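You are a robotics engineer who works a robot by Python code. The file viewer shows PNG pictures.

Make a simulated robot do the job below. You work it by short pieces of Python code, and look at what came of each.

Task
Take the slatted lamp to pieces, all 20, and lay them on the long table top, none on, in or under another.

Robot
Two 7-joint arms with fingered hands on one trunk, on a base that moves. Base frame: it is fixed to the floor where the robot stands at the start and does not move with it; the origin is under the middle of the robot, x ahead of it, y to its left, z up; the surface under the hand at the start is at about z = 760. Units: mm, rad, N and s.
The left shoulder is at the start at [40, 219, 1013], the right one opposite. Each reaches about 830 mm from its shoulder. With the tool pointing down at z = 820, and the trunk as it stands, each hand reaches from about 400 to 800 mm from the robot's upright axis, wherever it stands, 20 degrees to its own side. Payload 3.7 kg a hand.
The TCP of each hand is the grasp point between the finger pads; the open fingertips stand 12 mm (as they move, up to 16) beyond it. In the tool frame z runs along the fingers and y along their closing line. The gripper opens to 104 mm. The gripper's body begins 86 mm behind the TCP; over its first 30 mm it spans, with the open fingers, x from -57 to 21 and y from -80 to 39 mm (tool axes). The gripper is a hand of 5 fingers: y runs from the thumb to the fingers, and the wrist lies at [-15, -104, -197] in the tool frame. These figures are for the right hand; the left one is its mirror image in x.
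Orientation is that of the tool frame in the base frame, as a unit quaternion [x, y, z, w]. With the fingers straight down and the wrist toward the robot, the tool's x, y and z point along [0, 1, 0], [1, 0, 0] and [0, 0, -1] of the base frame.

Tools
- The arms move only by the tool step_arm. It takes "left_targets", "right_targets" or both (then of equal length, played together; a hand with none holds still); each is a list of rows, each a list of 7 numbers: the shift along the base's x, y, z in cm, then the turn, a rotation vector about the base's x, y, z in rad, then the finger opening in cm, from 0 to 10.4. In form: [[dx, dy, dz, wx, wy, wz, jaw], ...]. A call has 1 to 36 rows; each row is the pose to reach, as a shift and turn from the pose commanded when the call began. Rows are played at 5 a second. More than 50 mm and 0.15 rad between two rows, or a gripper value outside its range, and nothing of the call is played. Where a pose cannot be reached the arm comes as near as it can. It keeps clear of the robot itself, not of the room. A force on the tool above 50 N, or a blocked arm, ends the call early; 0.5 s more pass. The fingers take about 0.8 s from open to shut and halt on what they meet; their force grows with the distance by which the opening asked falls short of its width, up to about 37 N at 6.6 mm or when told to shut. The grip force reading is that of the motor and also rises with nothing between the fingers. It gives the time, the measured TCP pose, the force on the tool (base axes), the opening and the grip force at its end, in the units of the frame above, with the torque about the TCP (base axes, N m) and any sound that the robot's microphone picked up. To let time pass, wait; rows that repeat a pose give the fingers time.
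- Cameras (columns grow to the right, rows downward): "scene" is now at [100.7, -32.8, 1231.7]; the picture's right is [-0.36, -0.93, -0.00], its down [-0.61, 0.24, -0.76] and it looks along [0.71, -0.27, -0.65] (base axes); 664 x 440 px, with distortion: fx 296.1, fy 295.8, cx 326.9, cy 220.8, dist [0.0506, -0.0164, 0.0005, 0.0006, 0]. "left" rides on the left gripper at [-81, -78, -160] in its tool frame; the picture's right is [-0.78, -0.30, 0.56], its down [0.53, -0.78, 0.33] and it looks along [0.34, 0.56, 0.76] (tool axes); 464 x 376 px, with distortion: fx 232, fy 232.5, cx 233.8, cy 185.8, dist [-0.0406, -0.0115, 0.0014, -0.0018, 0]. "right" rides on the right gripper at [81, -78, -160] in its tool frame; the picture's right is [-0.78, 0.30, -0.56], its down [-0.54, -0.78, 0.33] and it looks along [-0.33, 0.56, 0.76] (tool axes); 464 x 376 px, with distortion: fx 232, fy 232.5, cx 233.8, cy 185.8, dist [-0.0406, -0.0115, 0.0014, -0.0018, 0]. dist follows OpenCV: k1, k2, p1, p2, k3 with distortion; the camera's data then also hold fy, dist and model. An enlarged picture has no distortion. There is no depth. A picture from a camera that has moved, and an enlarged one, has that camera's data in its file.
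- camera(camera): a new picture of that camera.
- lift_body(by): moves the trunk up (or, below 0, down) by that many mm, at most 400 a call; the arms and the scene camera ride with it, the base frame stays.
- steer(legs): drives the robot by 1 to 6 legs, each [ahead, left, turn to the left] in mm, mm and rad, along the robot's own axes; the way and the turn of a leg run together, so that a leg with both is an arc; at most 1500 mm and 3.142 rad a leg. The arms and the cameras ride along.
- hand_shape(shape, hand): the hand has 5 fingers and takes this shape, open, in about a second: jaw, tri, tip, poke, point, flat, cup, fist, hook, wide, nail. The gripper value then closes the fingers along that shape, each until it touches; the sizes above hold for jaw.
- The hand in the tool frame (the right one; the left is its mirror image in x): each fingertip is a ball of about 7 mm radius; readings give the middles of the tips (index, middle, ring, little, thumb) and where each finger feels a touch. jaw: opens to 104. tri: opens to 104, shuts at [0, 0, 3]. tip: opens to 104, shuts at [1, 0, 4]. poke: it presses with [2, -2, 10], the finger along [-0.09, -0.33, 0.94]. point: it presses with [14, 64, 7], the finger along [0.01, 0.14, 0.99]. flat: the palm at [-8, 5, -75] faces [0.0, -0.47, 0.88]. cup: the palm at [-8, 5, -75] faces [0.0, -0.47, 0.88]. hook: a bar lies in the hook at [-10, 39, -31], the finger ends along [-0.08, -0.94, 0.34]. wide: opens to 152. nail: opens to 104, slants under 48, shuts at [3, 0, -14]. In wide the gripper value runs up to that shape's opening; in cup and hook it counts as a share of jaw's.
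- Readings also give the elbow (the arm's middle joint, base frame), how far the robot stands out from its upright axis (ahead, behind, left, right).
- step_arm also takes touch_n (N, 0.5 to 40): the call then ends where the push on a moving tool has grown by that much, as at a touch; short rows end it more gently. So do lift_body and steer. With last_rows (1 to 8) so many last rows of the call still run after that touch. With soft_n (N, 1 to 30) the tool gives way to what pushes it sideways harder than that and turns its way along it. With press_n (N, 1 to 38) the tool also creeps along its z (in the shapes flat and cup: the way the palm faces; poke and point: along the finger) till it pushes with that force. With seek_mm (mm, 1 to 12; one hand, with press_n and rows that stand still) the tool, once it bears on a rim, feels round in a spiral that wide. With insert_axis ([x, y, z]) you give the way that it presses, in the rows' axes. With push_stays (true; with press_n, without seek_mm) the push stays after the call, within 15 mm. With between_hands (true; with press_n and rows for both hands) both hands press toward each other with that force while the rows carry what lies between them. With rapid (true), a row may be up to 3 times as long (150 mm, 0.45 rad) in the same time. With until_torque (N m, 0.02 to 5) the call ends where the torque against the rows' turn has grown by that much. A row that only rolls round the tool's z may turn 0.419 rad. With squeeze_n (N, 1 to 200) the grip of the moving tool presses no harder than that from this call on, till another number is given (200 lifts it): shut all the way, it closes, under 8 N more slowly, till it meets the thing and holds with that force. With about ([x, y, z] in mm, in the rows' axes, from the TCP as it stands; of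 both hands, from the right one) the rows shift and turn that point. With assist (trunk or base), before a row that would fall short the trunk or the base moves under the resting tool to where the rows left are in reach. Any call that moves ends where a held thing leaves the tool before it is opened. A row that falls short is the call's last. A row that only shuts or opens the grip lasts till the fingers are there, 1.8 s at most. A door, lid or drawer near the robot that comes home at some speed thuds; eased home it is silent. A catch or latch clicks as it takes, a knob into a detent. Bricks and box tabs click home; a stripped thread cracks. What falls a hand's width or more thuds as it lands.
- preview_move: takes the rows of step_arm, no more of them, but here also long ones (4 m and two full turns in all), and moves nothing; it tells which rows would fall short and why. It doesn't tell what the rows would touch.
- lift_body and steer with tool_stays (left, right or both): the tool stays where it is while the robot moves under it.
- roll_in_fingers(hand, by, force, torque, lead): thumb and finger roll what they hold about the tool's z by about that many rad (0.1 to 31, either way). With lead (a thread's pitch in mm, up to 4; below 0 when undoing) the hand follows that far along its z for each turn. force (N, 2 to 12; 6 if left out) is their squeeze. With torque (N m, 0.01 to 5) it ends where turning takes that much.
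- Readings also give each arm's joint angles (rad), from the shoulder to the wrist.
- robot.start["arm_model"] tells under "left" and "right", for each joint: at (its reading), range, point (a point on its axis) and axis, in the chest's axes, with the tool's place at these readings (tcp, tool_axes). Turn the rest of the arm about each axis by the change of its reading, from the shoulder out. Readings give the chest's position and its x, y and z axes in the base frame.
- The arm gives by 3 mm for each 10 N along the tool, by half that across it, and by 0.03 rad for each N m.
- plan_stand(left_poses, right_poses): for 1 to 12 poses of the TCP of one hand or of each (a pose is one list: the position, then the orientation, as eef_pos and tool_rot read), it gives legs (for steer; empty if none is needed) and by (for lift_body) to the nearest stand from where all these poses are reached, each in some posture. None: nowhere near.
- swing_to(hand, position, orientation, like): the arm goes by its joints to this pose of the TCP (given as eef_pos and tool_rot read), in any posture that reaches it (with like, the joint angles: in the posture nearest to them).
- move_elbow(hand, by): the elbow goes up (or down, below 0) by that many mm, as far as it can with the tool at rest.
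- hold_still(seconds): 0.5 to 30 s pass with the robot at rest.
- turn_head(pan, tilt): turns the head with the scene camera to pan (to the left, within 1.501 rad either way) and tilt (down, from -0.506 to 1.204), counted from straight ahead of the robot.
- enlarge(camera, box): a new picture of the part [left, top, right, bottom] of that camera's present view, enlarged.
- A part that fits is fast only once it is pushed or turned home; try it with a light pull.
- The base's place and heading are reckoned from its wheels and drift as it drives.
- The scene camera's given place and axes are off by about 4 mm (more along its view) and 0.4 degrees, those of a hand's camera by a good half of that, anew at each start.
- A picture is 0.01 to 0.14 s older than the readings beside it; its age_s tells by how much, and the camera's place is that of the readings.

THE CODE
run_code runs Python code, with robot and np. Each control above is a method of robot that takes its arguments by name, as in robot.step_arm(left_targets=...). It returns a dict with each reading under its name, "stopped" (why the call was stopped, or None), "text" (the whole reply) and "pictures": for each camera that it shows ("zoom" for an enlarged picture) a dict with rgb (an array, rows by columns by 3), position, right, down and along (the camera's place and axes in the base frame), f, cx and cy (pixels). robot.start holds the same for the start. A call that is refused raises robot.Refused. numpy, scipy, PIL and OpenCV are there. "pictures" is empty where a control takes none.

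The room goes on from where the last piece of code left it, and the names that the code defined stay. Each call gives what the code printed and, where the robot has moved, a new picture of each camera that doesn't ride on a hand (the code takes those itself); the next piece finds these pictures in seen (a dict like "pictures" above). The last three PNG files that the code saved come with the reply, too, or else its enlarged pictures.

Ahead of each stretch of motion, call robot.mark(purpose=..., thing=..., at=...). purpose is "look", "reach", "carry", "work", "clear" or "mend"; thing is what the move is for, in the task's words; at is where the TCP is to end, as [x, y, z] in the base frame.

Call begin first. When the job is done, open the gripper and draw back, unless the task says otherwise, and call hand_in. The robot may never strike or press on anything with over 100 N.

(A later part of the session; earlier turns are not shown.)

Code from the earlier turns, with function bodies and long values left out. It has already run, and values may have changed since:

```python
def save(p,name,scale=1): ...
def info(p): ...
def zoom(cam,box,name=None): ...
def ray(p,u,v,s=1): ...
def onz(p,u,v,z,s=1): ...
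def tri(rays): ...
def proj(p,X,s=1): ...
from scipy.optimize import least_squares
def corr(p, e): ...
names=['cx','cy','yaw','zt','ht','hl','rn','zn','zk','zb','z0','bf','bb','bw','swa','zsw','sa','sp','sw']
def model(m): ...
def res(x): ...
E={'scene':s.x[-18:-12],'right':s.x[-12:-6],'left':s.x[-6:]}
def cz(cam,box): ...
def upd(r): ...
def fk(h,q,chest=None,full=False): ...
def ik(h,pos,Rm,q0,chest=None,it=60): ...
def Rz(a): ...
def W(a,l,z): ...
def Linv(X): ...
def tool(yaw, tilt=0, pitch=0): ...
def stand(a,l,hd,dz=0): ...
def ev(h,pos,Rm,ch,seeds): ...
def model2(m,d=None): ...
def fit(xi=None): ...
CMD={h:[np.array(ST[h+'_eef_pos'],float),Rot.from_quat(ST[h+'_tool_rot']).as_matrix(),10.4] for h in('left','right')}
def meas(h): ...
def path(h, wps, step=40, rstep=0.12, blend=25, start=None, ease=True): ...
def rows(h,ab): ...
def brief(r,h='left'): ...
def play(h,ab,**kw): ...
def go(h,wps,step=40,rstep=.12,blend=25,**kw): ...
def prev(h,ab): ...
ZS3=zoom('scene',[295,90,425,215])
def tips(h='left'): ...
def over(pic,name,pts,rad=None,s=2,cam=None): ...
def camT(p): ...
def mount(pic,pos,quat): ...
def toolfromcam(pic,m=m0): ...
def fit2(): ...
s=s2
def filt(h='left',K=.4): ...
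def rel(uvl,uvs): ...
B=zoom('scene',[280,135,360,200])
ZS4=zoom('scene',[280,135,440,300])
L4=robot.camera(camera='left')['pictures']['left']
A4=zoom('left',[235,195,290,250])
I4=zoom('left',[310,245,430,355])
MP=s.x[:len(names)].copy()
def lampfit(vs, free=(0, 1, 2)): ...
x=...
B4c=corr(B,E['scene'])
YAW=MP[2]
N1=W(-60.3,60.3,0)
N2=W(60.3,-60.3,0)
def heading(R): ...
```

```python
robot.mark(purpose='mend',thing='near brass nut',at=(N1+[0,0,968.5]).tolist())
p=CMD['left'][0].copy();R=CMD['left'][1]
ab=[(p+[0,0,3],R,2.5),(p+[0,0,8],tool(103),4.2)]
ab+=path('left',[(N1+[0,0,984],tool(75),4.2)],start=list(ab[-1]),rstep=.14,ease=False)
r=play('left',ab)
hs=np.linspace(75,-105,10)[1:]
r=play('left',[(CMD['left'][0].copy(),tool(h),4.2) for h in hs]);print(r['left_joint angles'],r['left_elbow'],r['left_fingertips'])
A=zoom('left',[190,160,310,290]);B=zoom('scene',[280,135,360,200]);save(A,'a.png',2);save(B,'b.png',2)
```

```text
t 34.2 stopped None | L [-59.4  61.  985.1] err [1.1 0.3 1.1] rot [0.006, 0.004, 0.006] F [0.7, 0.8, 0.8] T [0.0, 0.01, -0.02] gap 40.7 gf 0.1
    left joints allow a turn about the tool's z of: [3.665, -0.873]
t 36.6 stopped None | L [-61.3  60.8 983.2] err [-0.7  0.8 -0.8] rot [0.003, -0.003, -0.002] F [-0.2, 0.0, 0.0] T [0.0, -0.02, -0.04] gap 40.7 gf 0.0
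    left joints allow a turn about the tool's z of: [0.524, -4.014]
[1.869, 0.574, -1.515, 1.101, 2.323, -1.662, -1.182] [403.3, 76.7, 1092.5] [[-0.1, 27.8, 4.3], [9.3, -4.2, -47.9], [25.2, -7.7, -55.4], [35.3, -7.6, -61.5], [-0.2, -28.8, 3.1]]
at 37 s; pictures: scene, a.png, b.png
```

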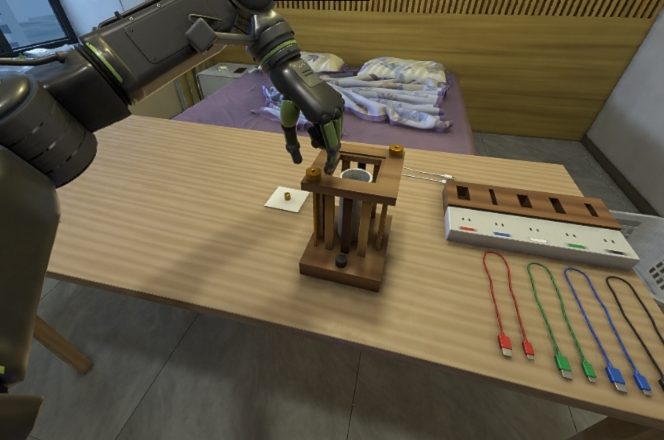

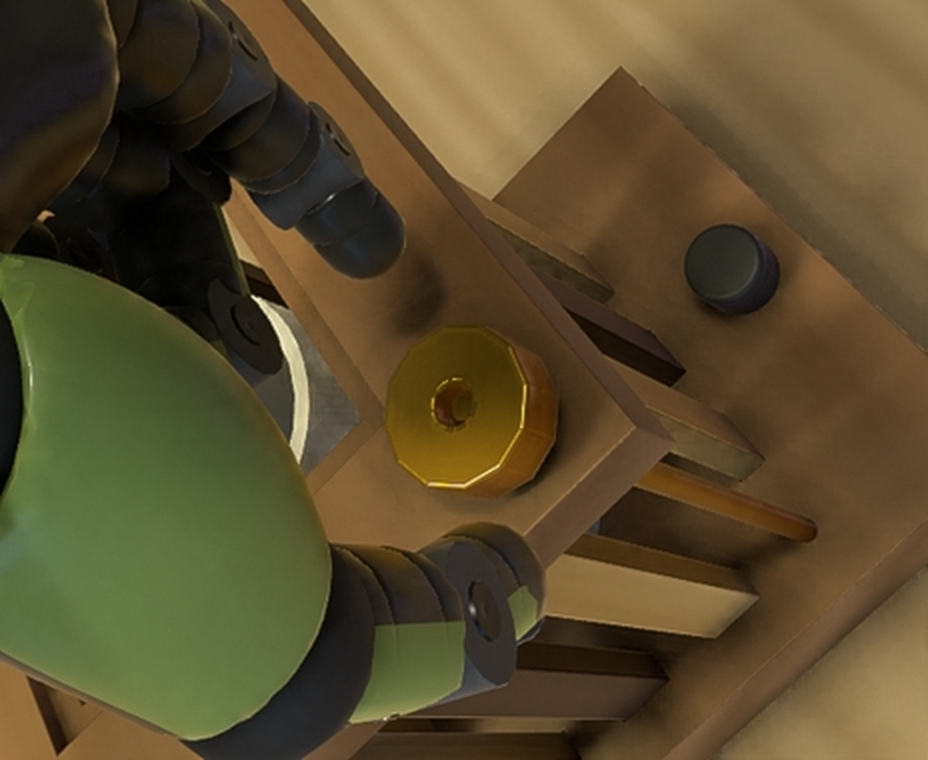

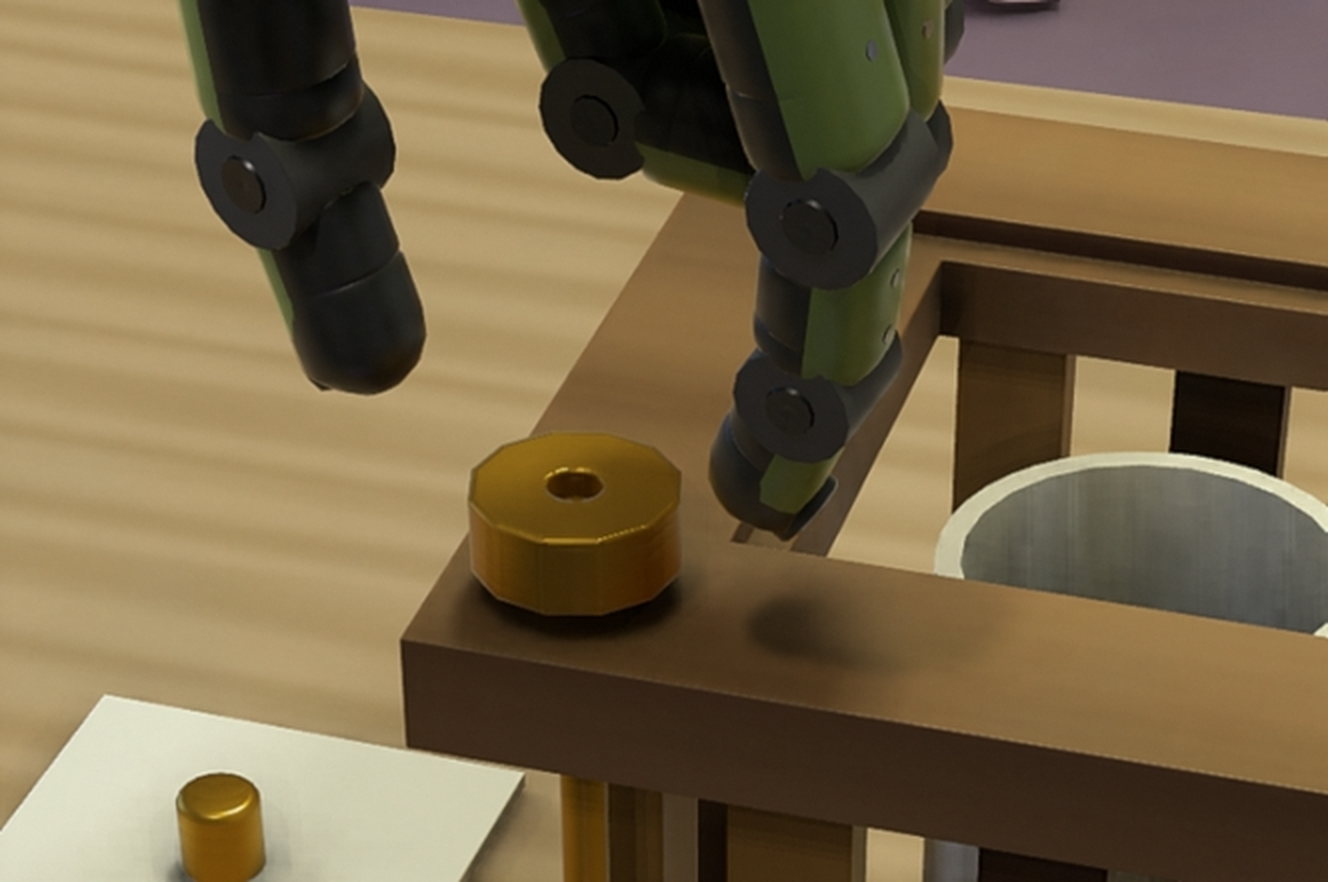

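```python
Ac,Bc=corr(A,E['left']),corr(B,E['scene']);R=CMD['left'][1]
for n,a,b in [('idx',(362,235),(768,472)),('thumb',(492,577),(364,334)),('nut',(455,405),(574,484)),('corner',(636,427),(401,639)),('rec',(384,423),(730,541))]:
    X,e=rel(a,b);print(n,Linv(X),R.T@(X-CMD['left'][0]),np.array(e))
print(Linv(toolfromcam(A)[0]))
```

```text
idx [-68.5  33.1 979.5] [-0.8 28.4  4.5] [0.1 0.1]
thumb [-54.   88.2 980.3] [ -1.1 -28.5   3.7] [0.8 0.8]
nut [-60.5  59.7 968.4] [ 0.   0.7 15.6] [0.5 0.5]
corner [-77.1  76.3 954. ] [-20.3 -11.2  30. ] [0.4 0.4]
rec [-44.   44.7 953.6] [19.8 10.8 30.4] [0.1 0.1]
[-60.9  62.  984.5]
at 37 s; pictures: none, as the robot has not moved
```

```python
robot.mark(purpose='work',thing='near brass nut',at=(N1+[0,0,968.3]).tolist())
p=CMD['left'][0]+R@np.array([0.8,0.6,15.7])
r=play('left',[(p+[0,0,7],R,3.8),(p,R,3.4),(p,R,0)],squeeze_n=12)
A=zoom('left',[215,190,295,260]);save(A,'a.png',2)
r=play('left',[(p,tool(h),0) for h in (-97,-83,-65)])
A=zoom('left',[215,190,295,260]);B=zoom('scene',[280,135,360,200]);save(A,'b.png',2);save(B,'c.png',2)
```

```text
t 38.5 stopped None | L [-59.9  60.2 968.1] err [ 0.   0.7 -0.2] rot [0.0, 0.0, -0.0] F [-0.3, -0.5, 0.0] T [0.01, 0.03, -0.05] gap 21.2 gf 12.4
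    left_touch: [[-0.2, 11.6, 3.9], -, -, -, [-0.3, -13.7, 2.6]]
    left joints allow a turn about the tool's z of: [0.524, -4.014]
t 39.6 stopped None | L [-60.8  58.  968.5] err [-1.7 -0.9  0.2] rot [-0.002, 0.004, -0.009] F [-2.2, -2.2, -1.2] T [-0.06, 0.02, -0.19] gap 19.5 gf 12.0
    left_touch: [[-0.3, 11.8, 4.5], -, -, -, [1.3, -12.7, 2.8]]
    left joints allow a turn about the tool's z of: [1.222, -3.316]
at 40 s; pictures: scene, a.png, b.png, c.png
```

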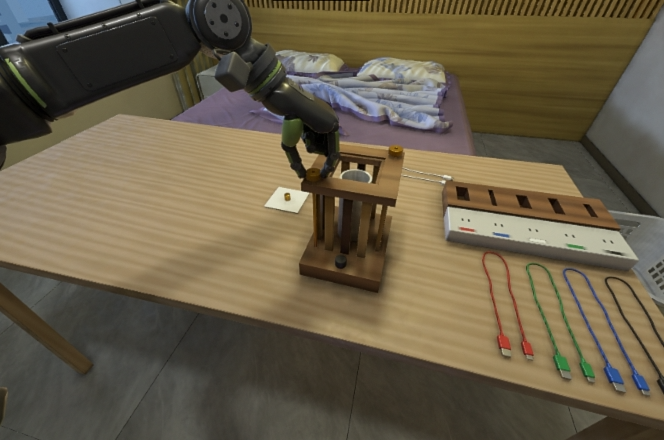

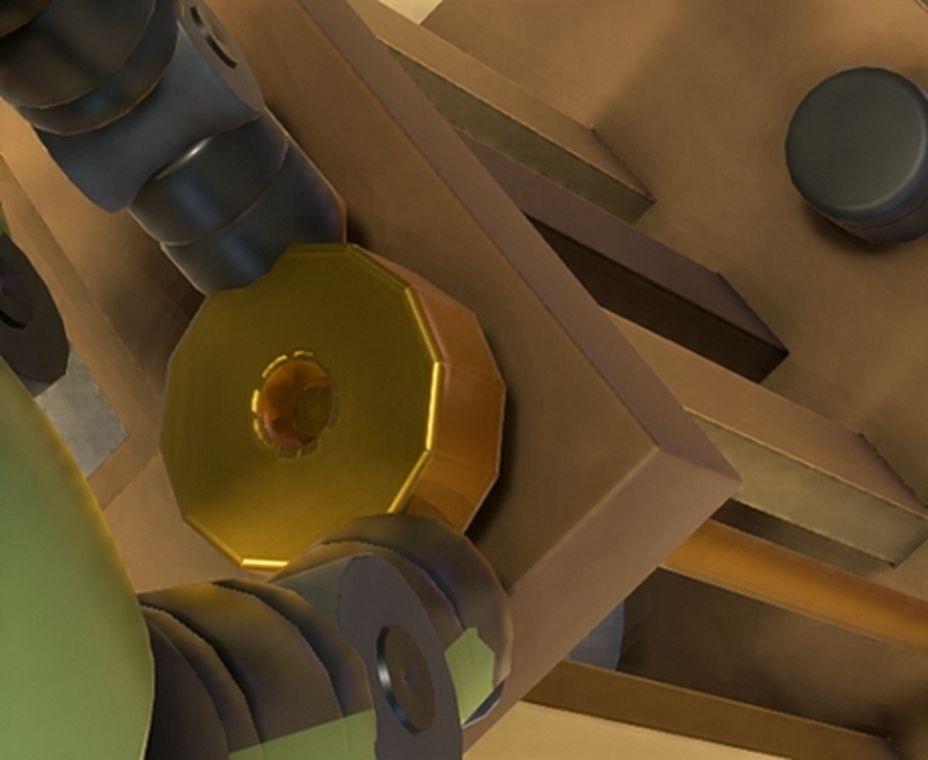

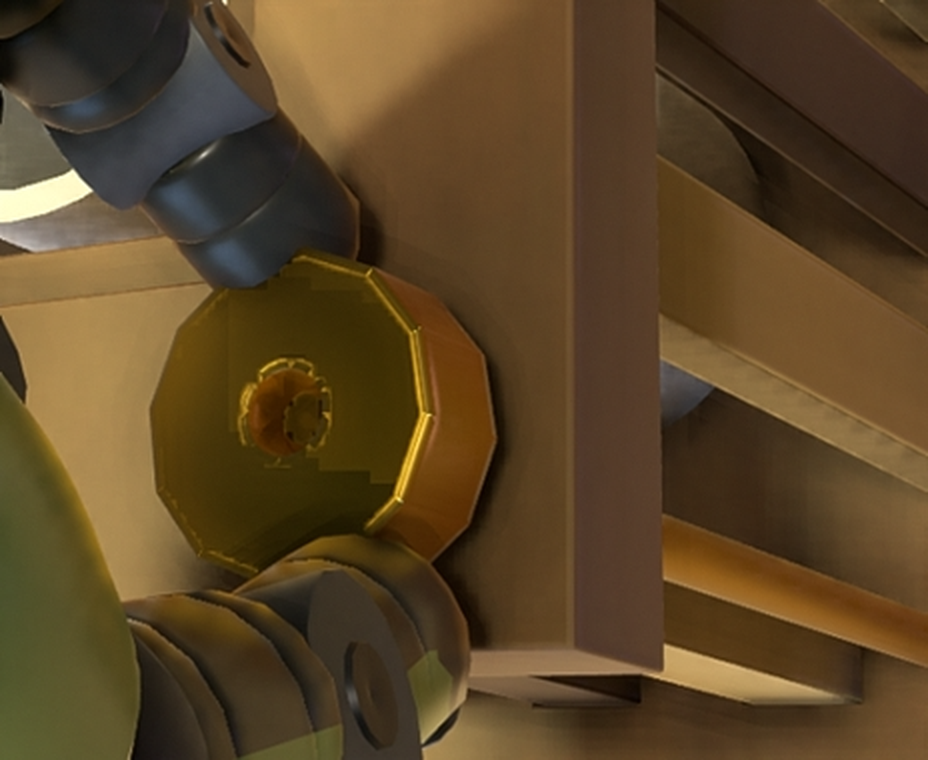

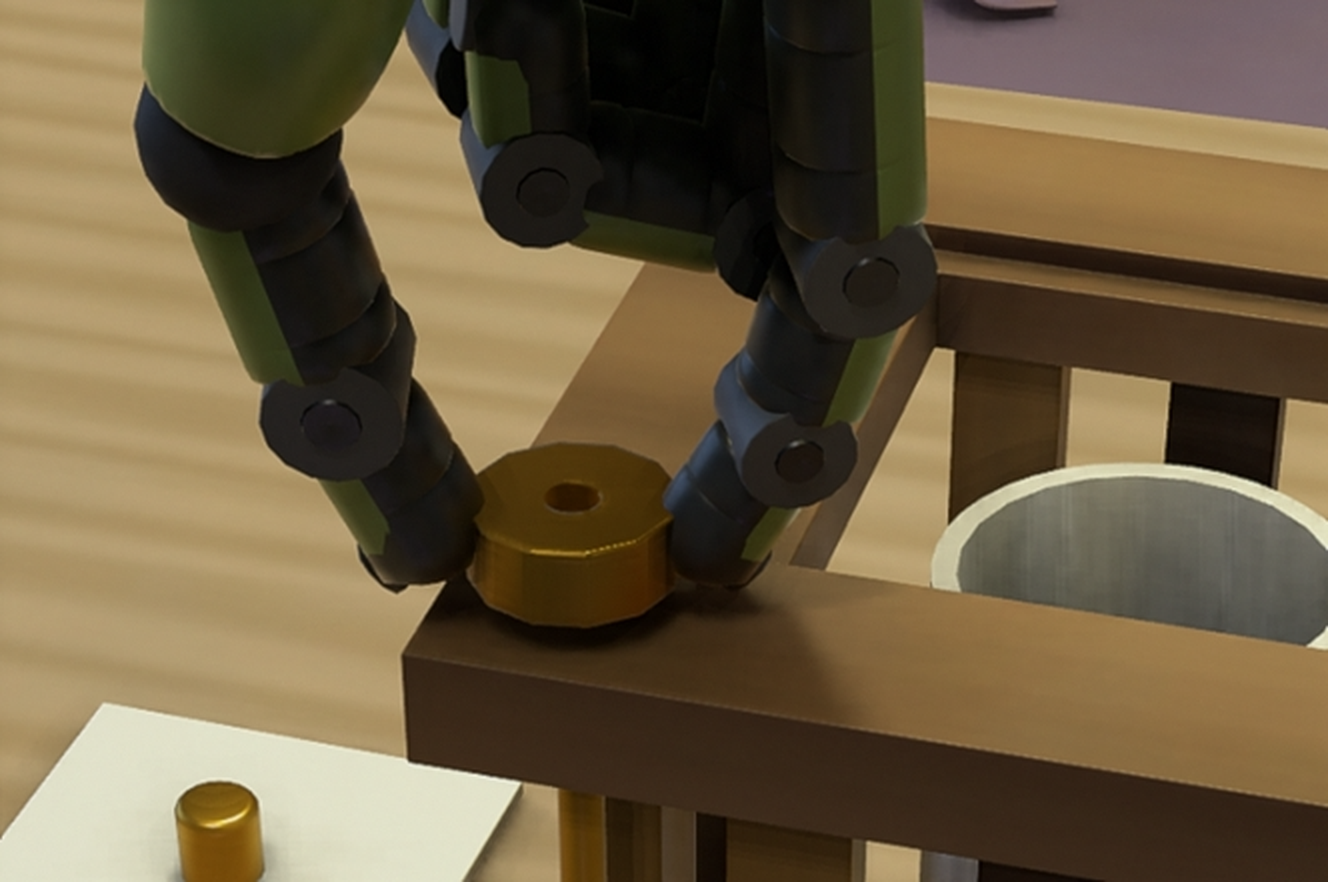

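```python
r=play('left',[(p,tool(h),0) for h in (-58,-43,-27,-10)],squeeze_n=20)
A=zoom('left',[215,190,295,260]);save(A,'a.png',2)
r=play('left',[(p,tool(h),0) for h in (3,20,33)])
A=zoom('left',[215,190,295,260]);B=zoom('scene',[280,135,360,200]);save(A,'b.png',2);save(B,'c.png',2)
```

```text
t 41.5 stopped None | L [-60.2  59.8 968.1] err [-0.4  0.5 -0.2] rot [-0.003, -0.004, -0.003] F [0.9, 3.0, 1.0] T [-0.04, 0.01, -0.04] gap 19.0 gf 18.7
    left_touch: [[0.3, 11.3, 3.1], -, -, -, [-3.6, -12.1, 3.1]]
    left joints allow a turn about the tool's z of: [2.269, -2.443]
t 42.5 stopped None | L [-60.3  60.9 969.2] err [0.  1.5 0.9] rot [0.002, -0.001, 0.002] F [0.8, 2.2, -0.3] T [0.03, -0.03, -0.05] gap 18.4 gf 20.2
    left_touch: [[0.1, 12.4, 4.0], -, -, -, [-0.6, -12.4, 1.5]]
    left joints allow a turn about the tool's z of: [2.967, -1.571]
at 42 s; pictures: scene, a.png, b.png, c.png
```

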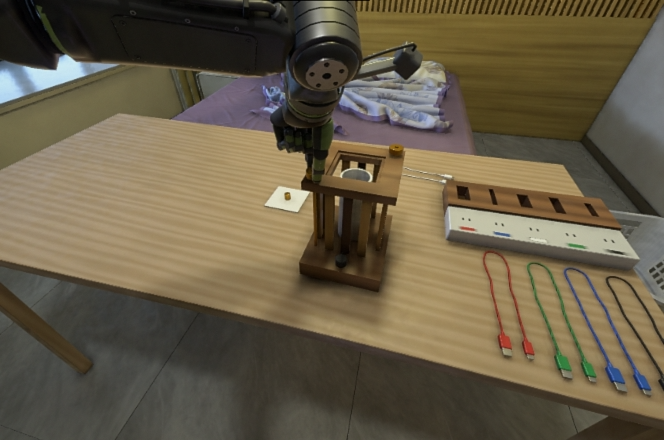

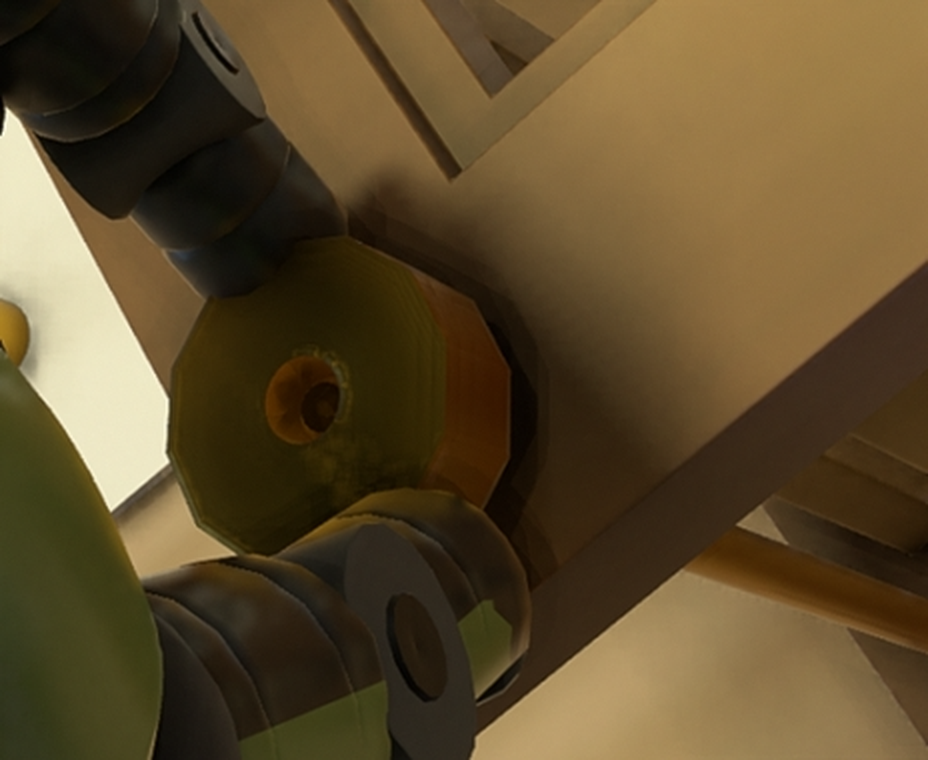

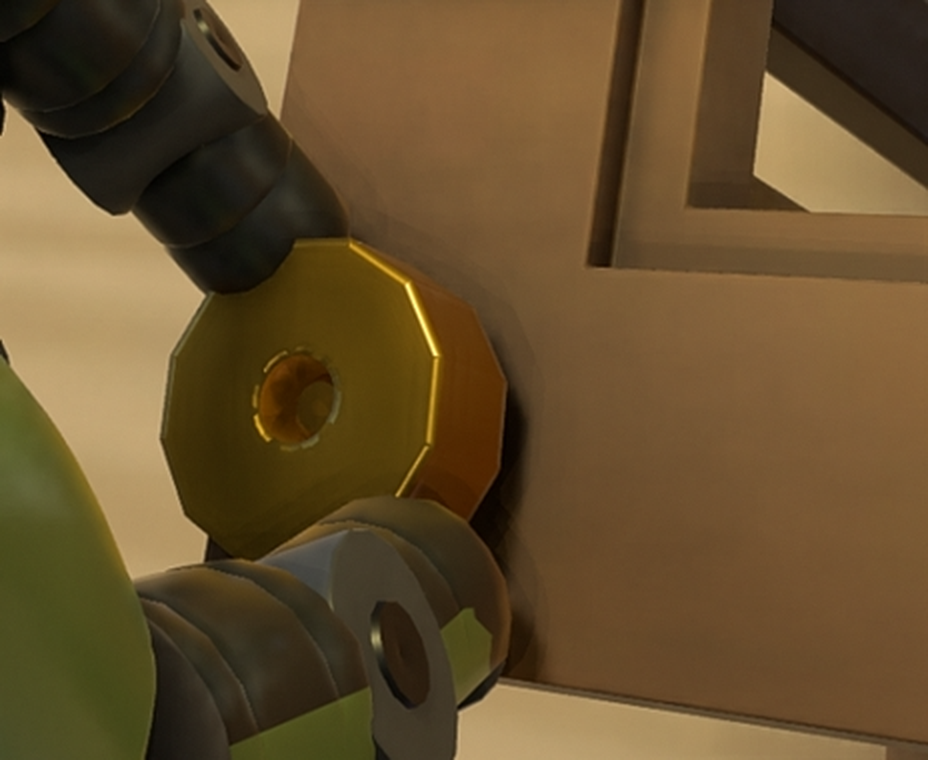

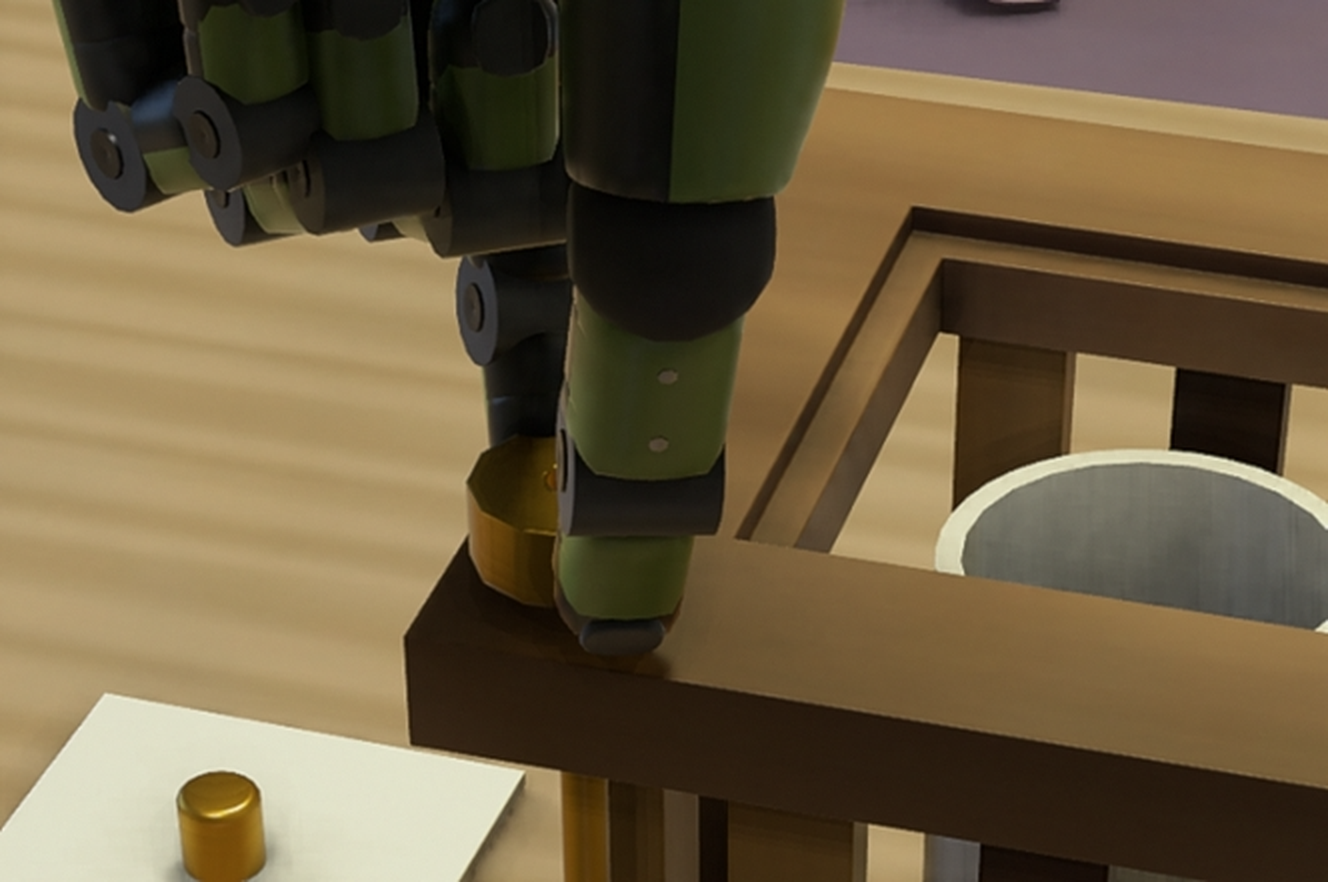

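```python
prof=np.cumsum([.24,.37,.4,.4,.4,.37,.23]);prof/=prof[-1]
def strokes(h,p,n,h0,h1,dz=0.4,op=3.3):
    ab=[];p=p.copy()
    for i in range(n):
        ab.append((p.copy(),tool(h1),op))
        ab+=[(p.copy(),tool(h1+(h0-h1)*u),op) for u in prof]
        p[2]+=dz
        ab.append((p.copy(),tool(h0),0))
        ab+=[(p.copy(),tool(h0+(h1-h0)*u),0) for u in prof]
    return ab
r=play('left',strokes('left',p,2,-105,33,dz=.5),squeeze_n=12)
A=zoom('left',[215,190,295,260]);B=zoom('scene',[280,135,360,200]);save(A,'b.png',2);save(B,'c.png',2)
```

```text
t 52.9 stopped None | L [-60.8  59.9 969.5] err [-0.9  0.8  0.2] rot [-0.004, -0.002, 0.005] F [1.8, 3.1, 0.5] T [0.01, -0.02, -0.04] gap 19.6 gf 12.3
    left_touch: [[-0.5, 10.5, 3.6], -, -, -, [-0.3, -13.1, 2.0]]
    left joints allow a turn about the tool's z of: [2.967, -1.571]
at 53 s; pictures: scene, b.png, c.png
```

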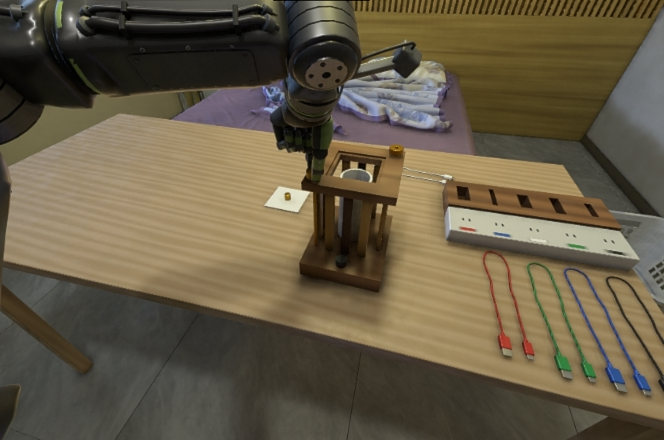

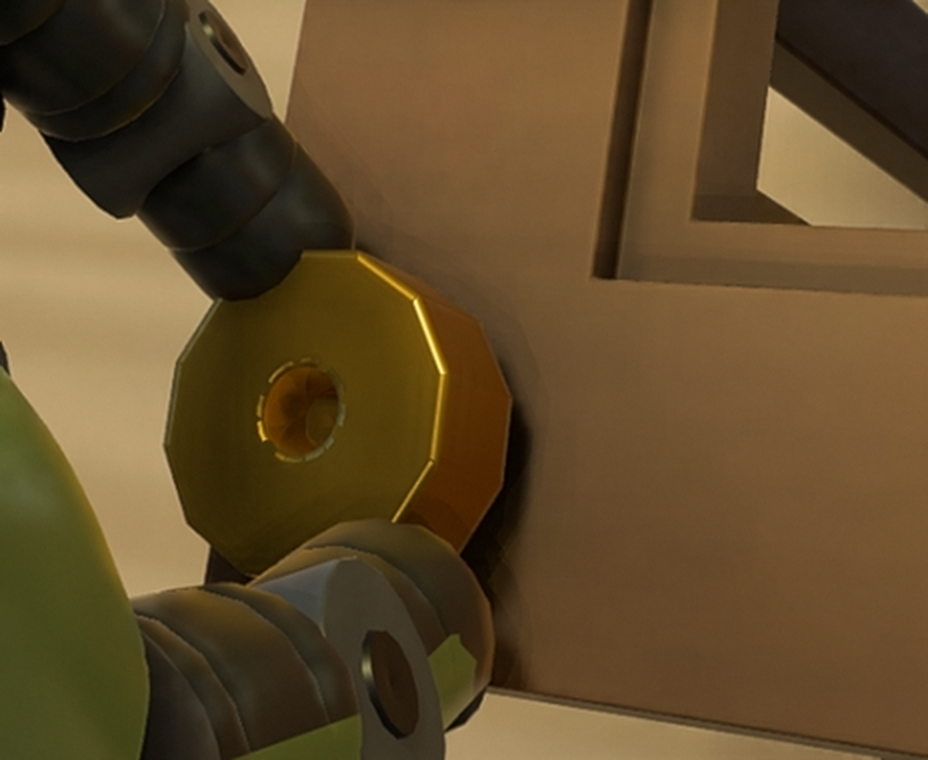

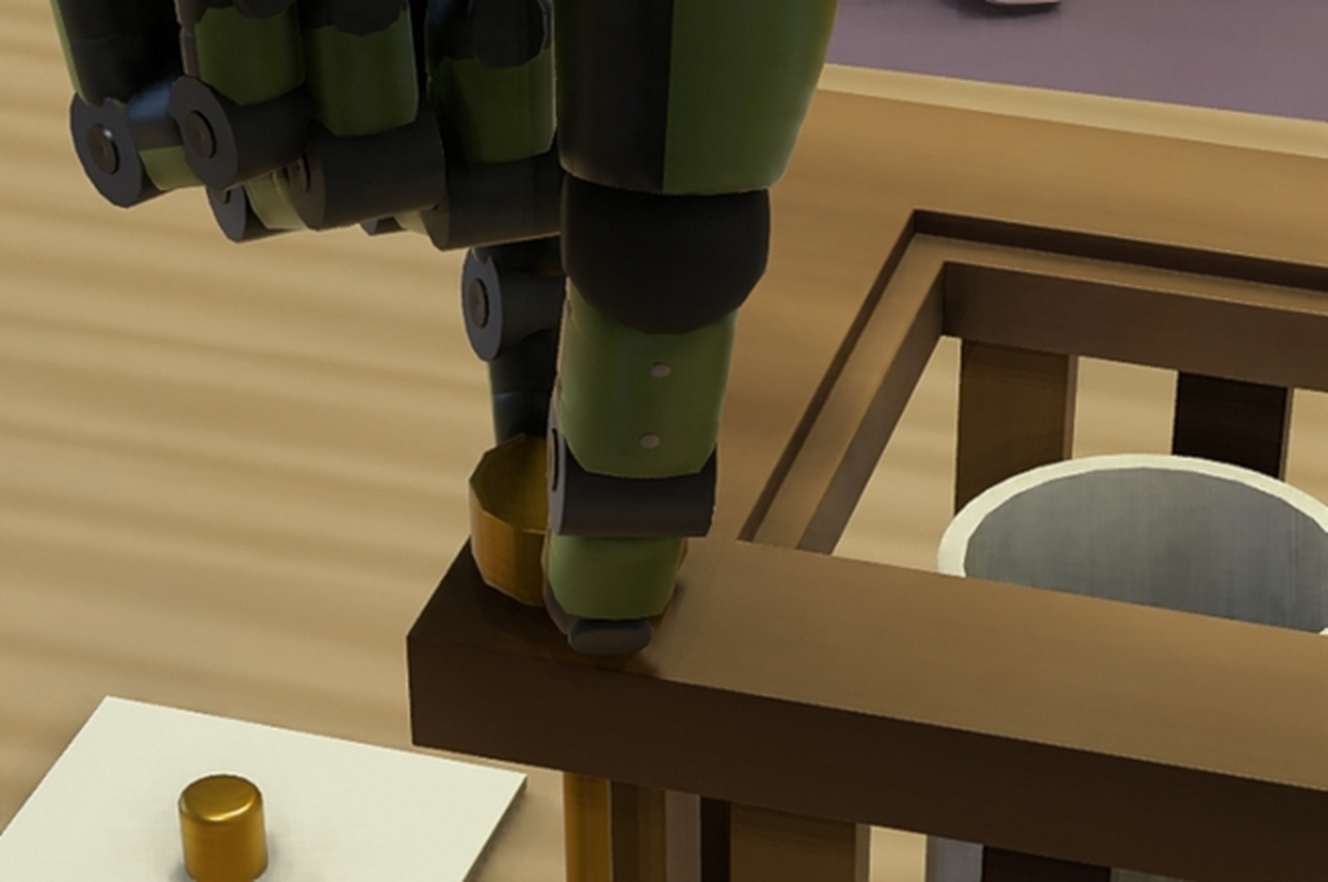

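```python
p=CMD['left'][0].copy();R=CMD['left'][1]
r=play('left',[(p+[0,0,z],R,0) for z in (1.5,3,5)],touch_n=4)
A=zoom('left',[215,190,295,260]);B=zoom('scene',[280,135,360,200]);save(A,'b.png',2);save(B,'c.png',2)
```

```text
t 54.2 stopped stopped in row 3 (left hand): the force on the tool changed by as much as was asked; the commanded pose now lies on the row's line, as far along as the tool got | L [-60.9  60.1 969.8] err [0. 0. 0.] rot [-0.003, -0.0, 0.003] F [0.1, 2.2, -1.1] T [0.01, 0.0, -0.01] gap 19.3 gf 11.7
    left_touch: [[0.8, 10.6, 3.4], -, -, -, [0.4, -13.5, 2.4]]
    left joints allow a turn about the tool's z of: [2.967, -1.571]
    stopped in row 3 (left hand): the force on the tool changed by as much as was asked; the commanded pose now lies on the row's line, as far along as the tool got
at 54 s; pictures: scene, b.png, c.png
```

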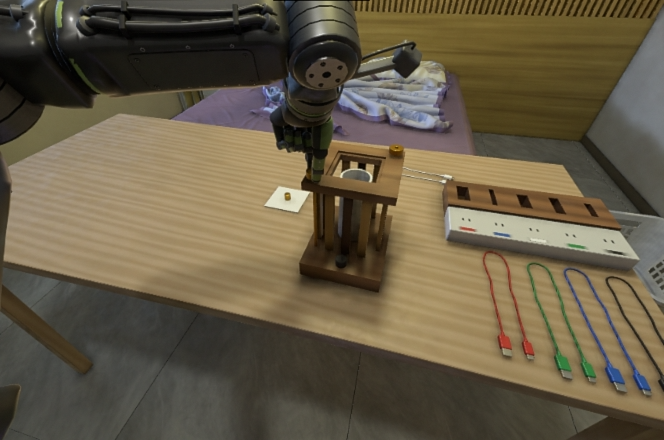

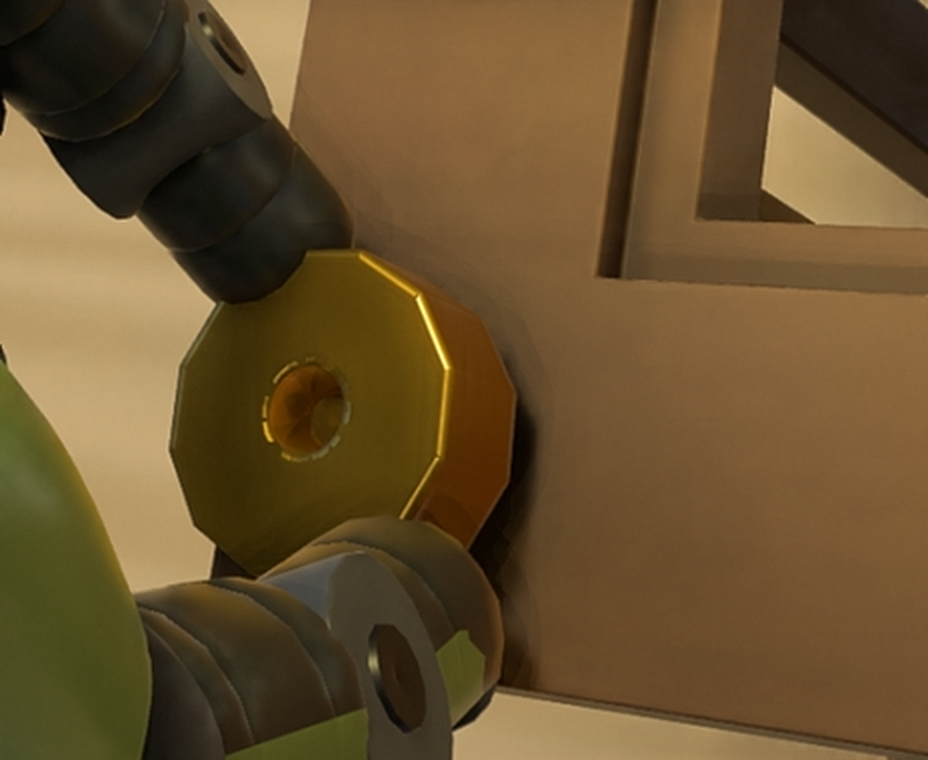

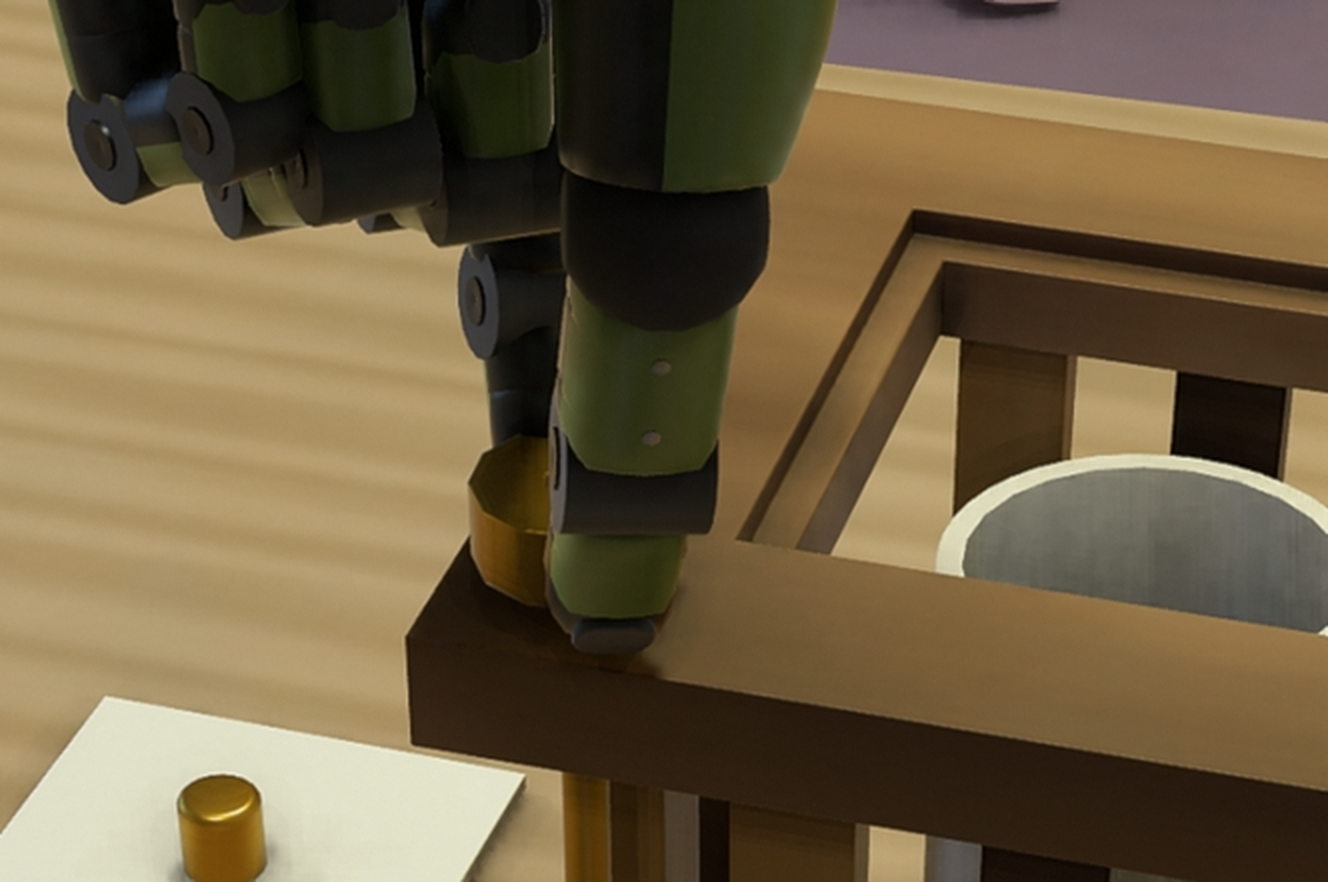

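```python
pn=p.copy()+Rz(YAW)@np.array([0.3,0.6,0])
def stroke(h,p,h0,h1,hcur,op=3.4,pull=2.5):
    def seq(a,b,last=None):
        tot=np.radians(abs(b-a))-(last or 0);n=int(np.ceil((tot-.5)/.41))+2
        w=np.ones(n);w[0]=.6;w[-1]=.6 if last is None else .8
        w=w/w.sum()*tot;assert w.max()<.418,w
        return a+np.sign(b-a)*np.degrees(np.cumsum(w))
    ab=[(CMD[h][0].copy(),tool(hcur),op)]
    hb=hcur+np.sign(h0-hcur)*7
    ab.append((p.copy(),tool(hb),op))
    ab+=[(p.copy(),tool(x),op) for x in seq(hb,h0)]
    ab.append((p.copy(),tool(h0),0))
    ab+=[(p.copy(),tool(x),0) for x in seq(h0,h1,.13)]
    ab.append((p+[0,0,pull],tool(h1),0))
    return ab
r=play('left',stroke('left',pn,-115,48,heading(CMD['left'][1])))
NB=[zoom('scene',[298,160,334,196])];A=zoom('left',[215,190,295,260]);save(A,'a.png',2);save(NB[-1],'b.png',1)
```

```text
t 60.3 stopped None | L [-59.8  62.  971.5] err [ 0.4  1.9 -0.3] rot [0.0, 0.004, 0.007] F [-2.1, 4.9, -2.6] T [0.01, 0.0, -0.01] gap 19.8 gf 11.9
    left_touch: [[-0.6, 10.9, 3.9], -, -, -, [1.0, -12.9, 2.0]]
    left joints allow a turn about the tool's z of: [3.142, -1.396]
at 60 s; pictures: scene, a.png, b.png
```

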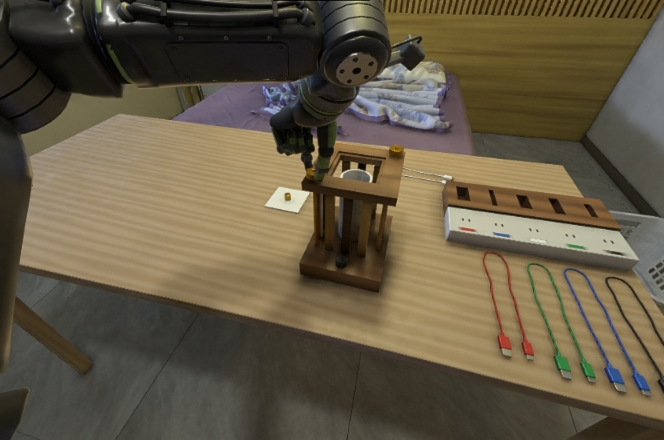

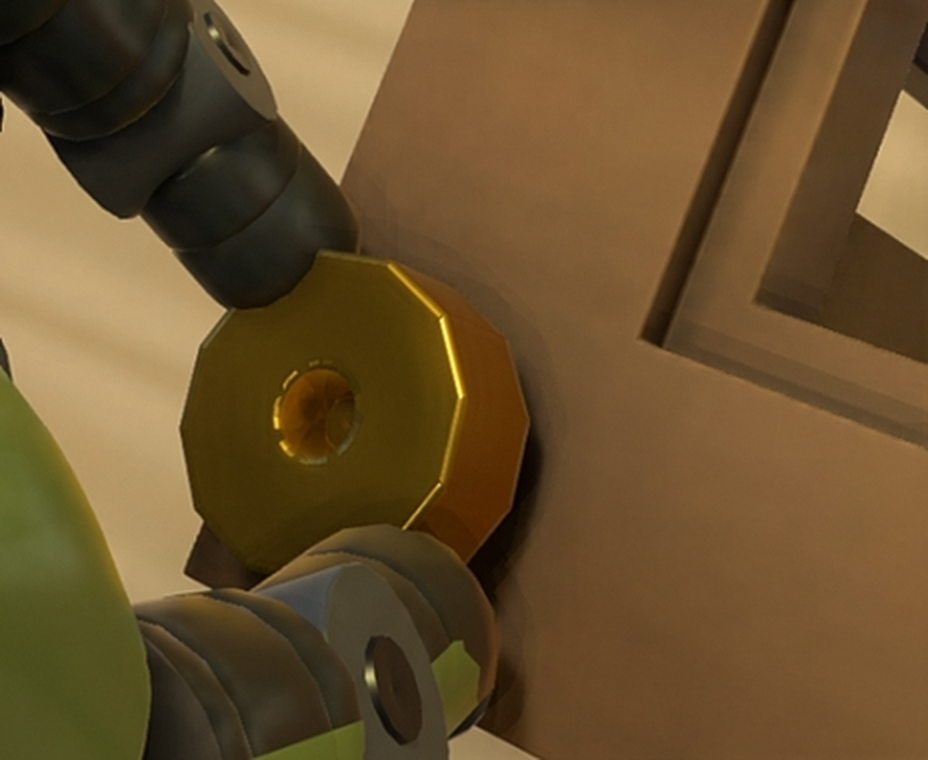

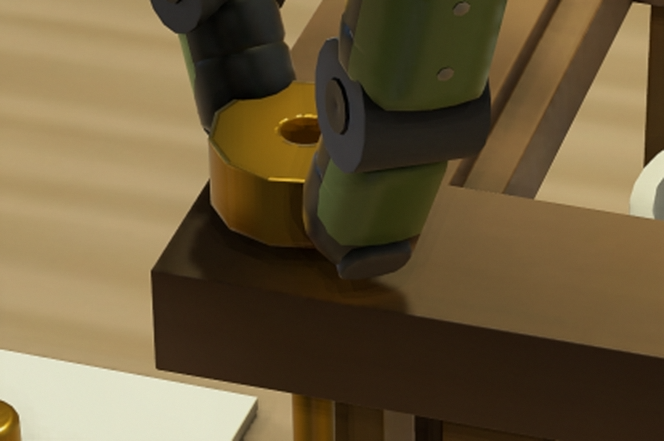

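```python
def nutz(pic,hole,corner,off,s=1):
    c=corr(pic,E['scene']);C0=onz(c,*corner,953.8,s);ax=C0+Rz(YAW)@np.array([*off,0]);o,d=ray(c,*hole,s)
    t=np.dot(ax[:2]-o[:2],d[:2])/np.dot(d[:2],d[:2]);return (o+t*d)[2],Linv(C0)
print(nutz(NB[-1],(299.5,130),(151,269),(16.7,-16.7)))
print(nutz(ZS3,(346,600),(258,683),(16.7,-16.7),2))
```

```text
(np.float64(968.3250874802673), array([-73.7,  76.7, 953.8]))
(np.float64(968.818631221133), array([-80.6,  71.3, 953.8]))
at 60 s; pictures: none, as the robot has not moved
```

```python
Ac,Bc=corr(A,E['left']),corr(NB[-1],E['scene'])
for n,a,b in [('nut',(316,413),(299.5,130)),('corner',(185,573),(151,269)),('rec',(639,339),(450,185))]:
    X,e=tri([ray(Ac,*a,2),ray(Bc,*b,1)]);print(n,Linv(X),np.array(e))
save(zoom('scene',[290,160,400,295]),'a.png',2);save(zoom('scene',[298,215,358,275]),'b.png',2);save(zoom('left',[228,205,268,245]),'c.png',2)
```

```text
nut [-58.8  60.3 969.3] [0. 0.]
corner [-76.2  75.7 955.6] [0.1 0.1]
rec [-44.   44.1 955. ] [0.3 0.3]
at 60 s; pictures: a.png, b.png, c.png
```

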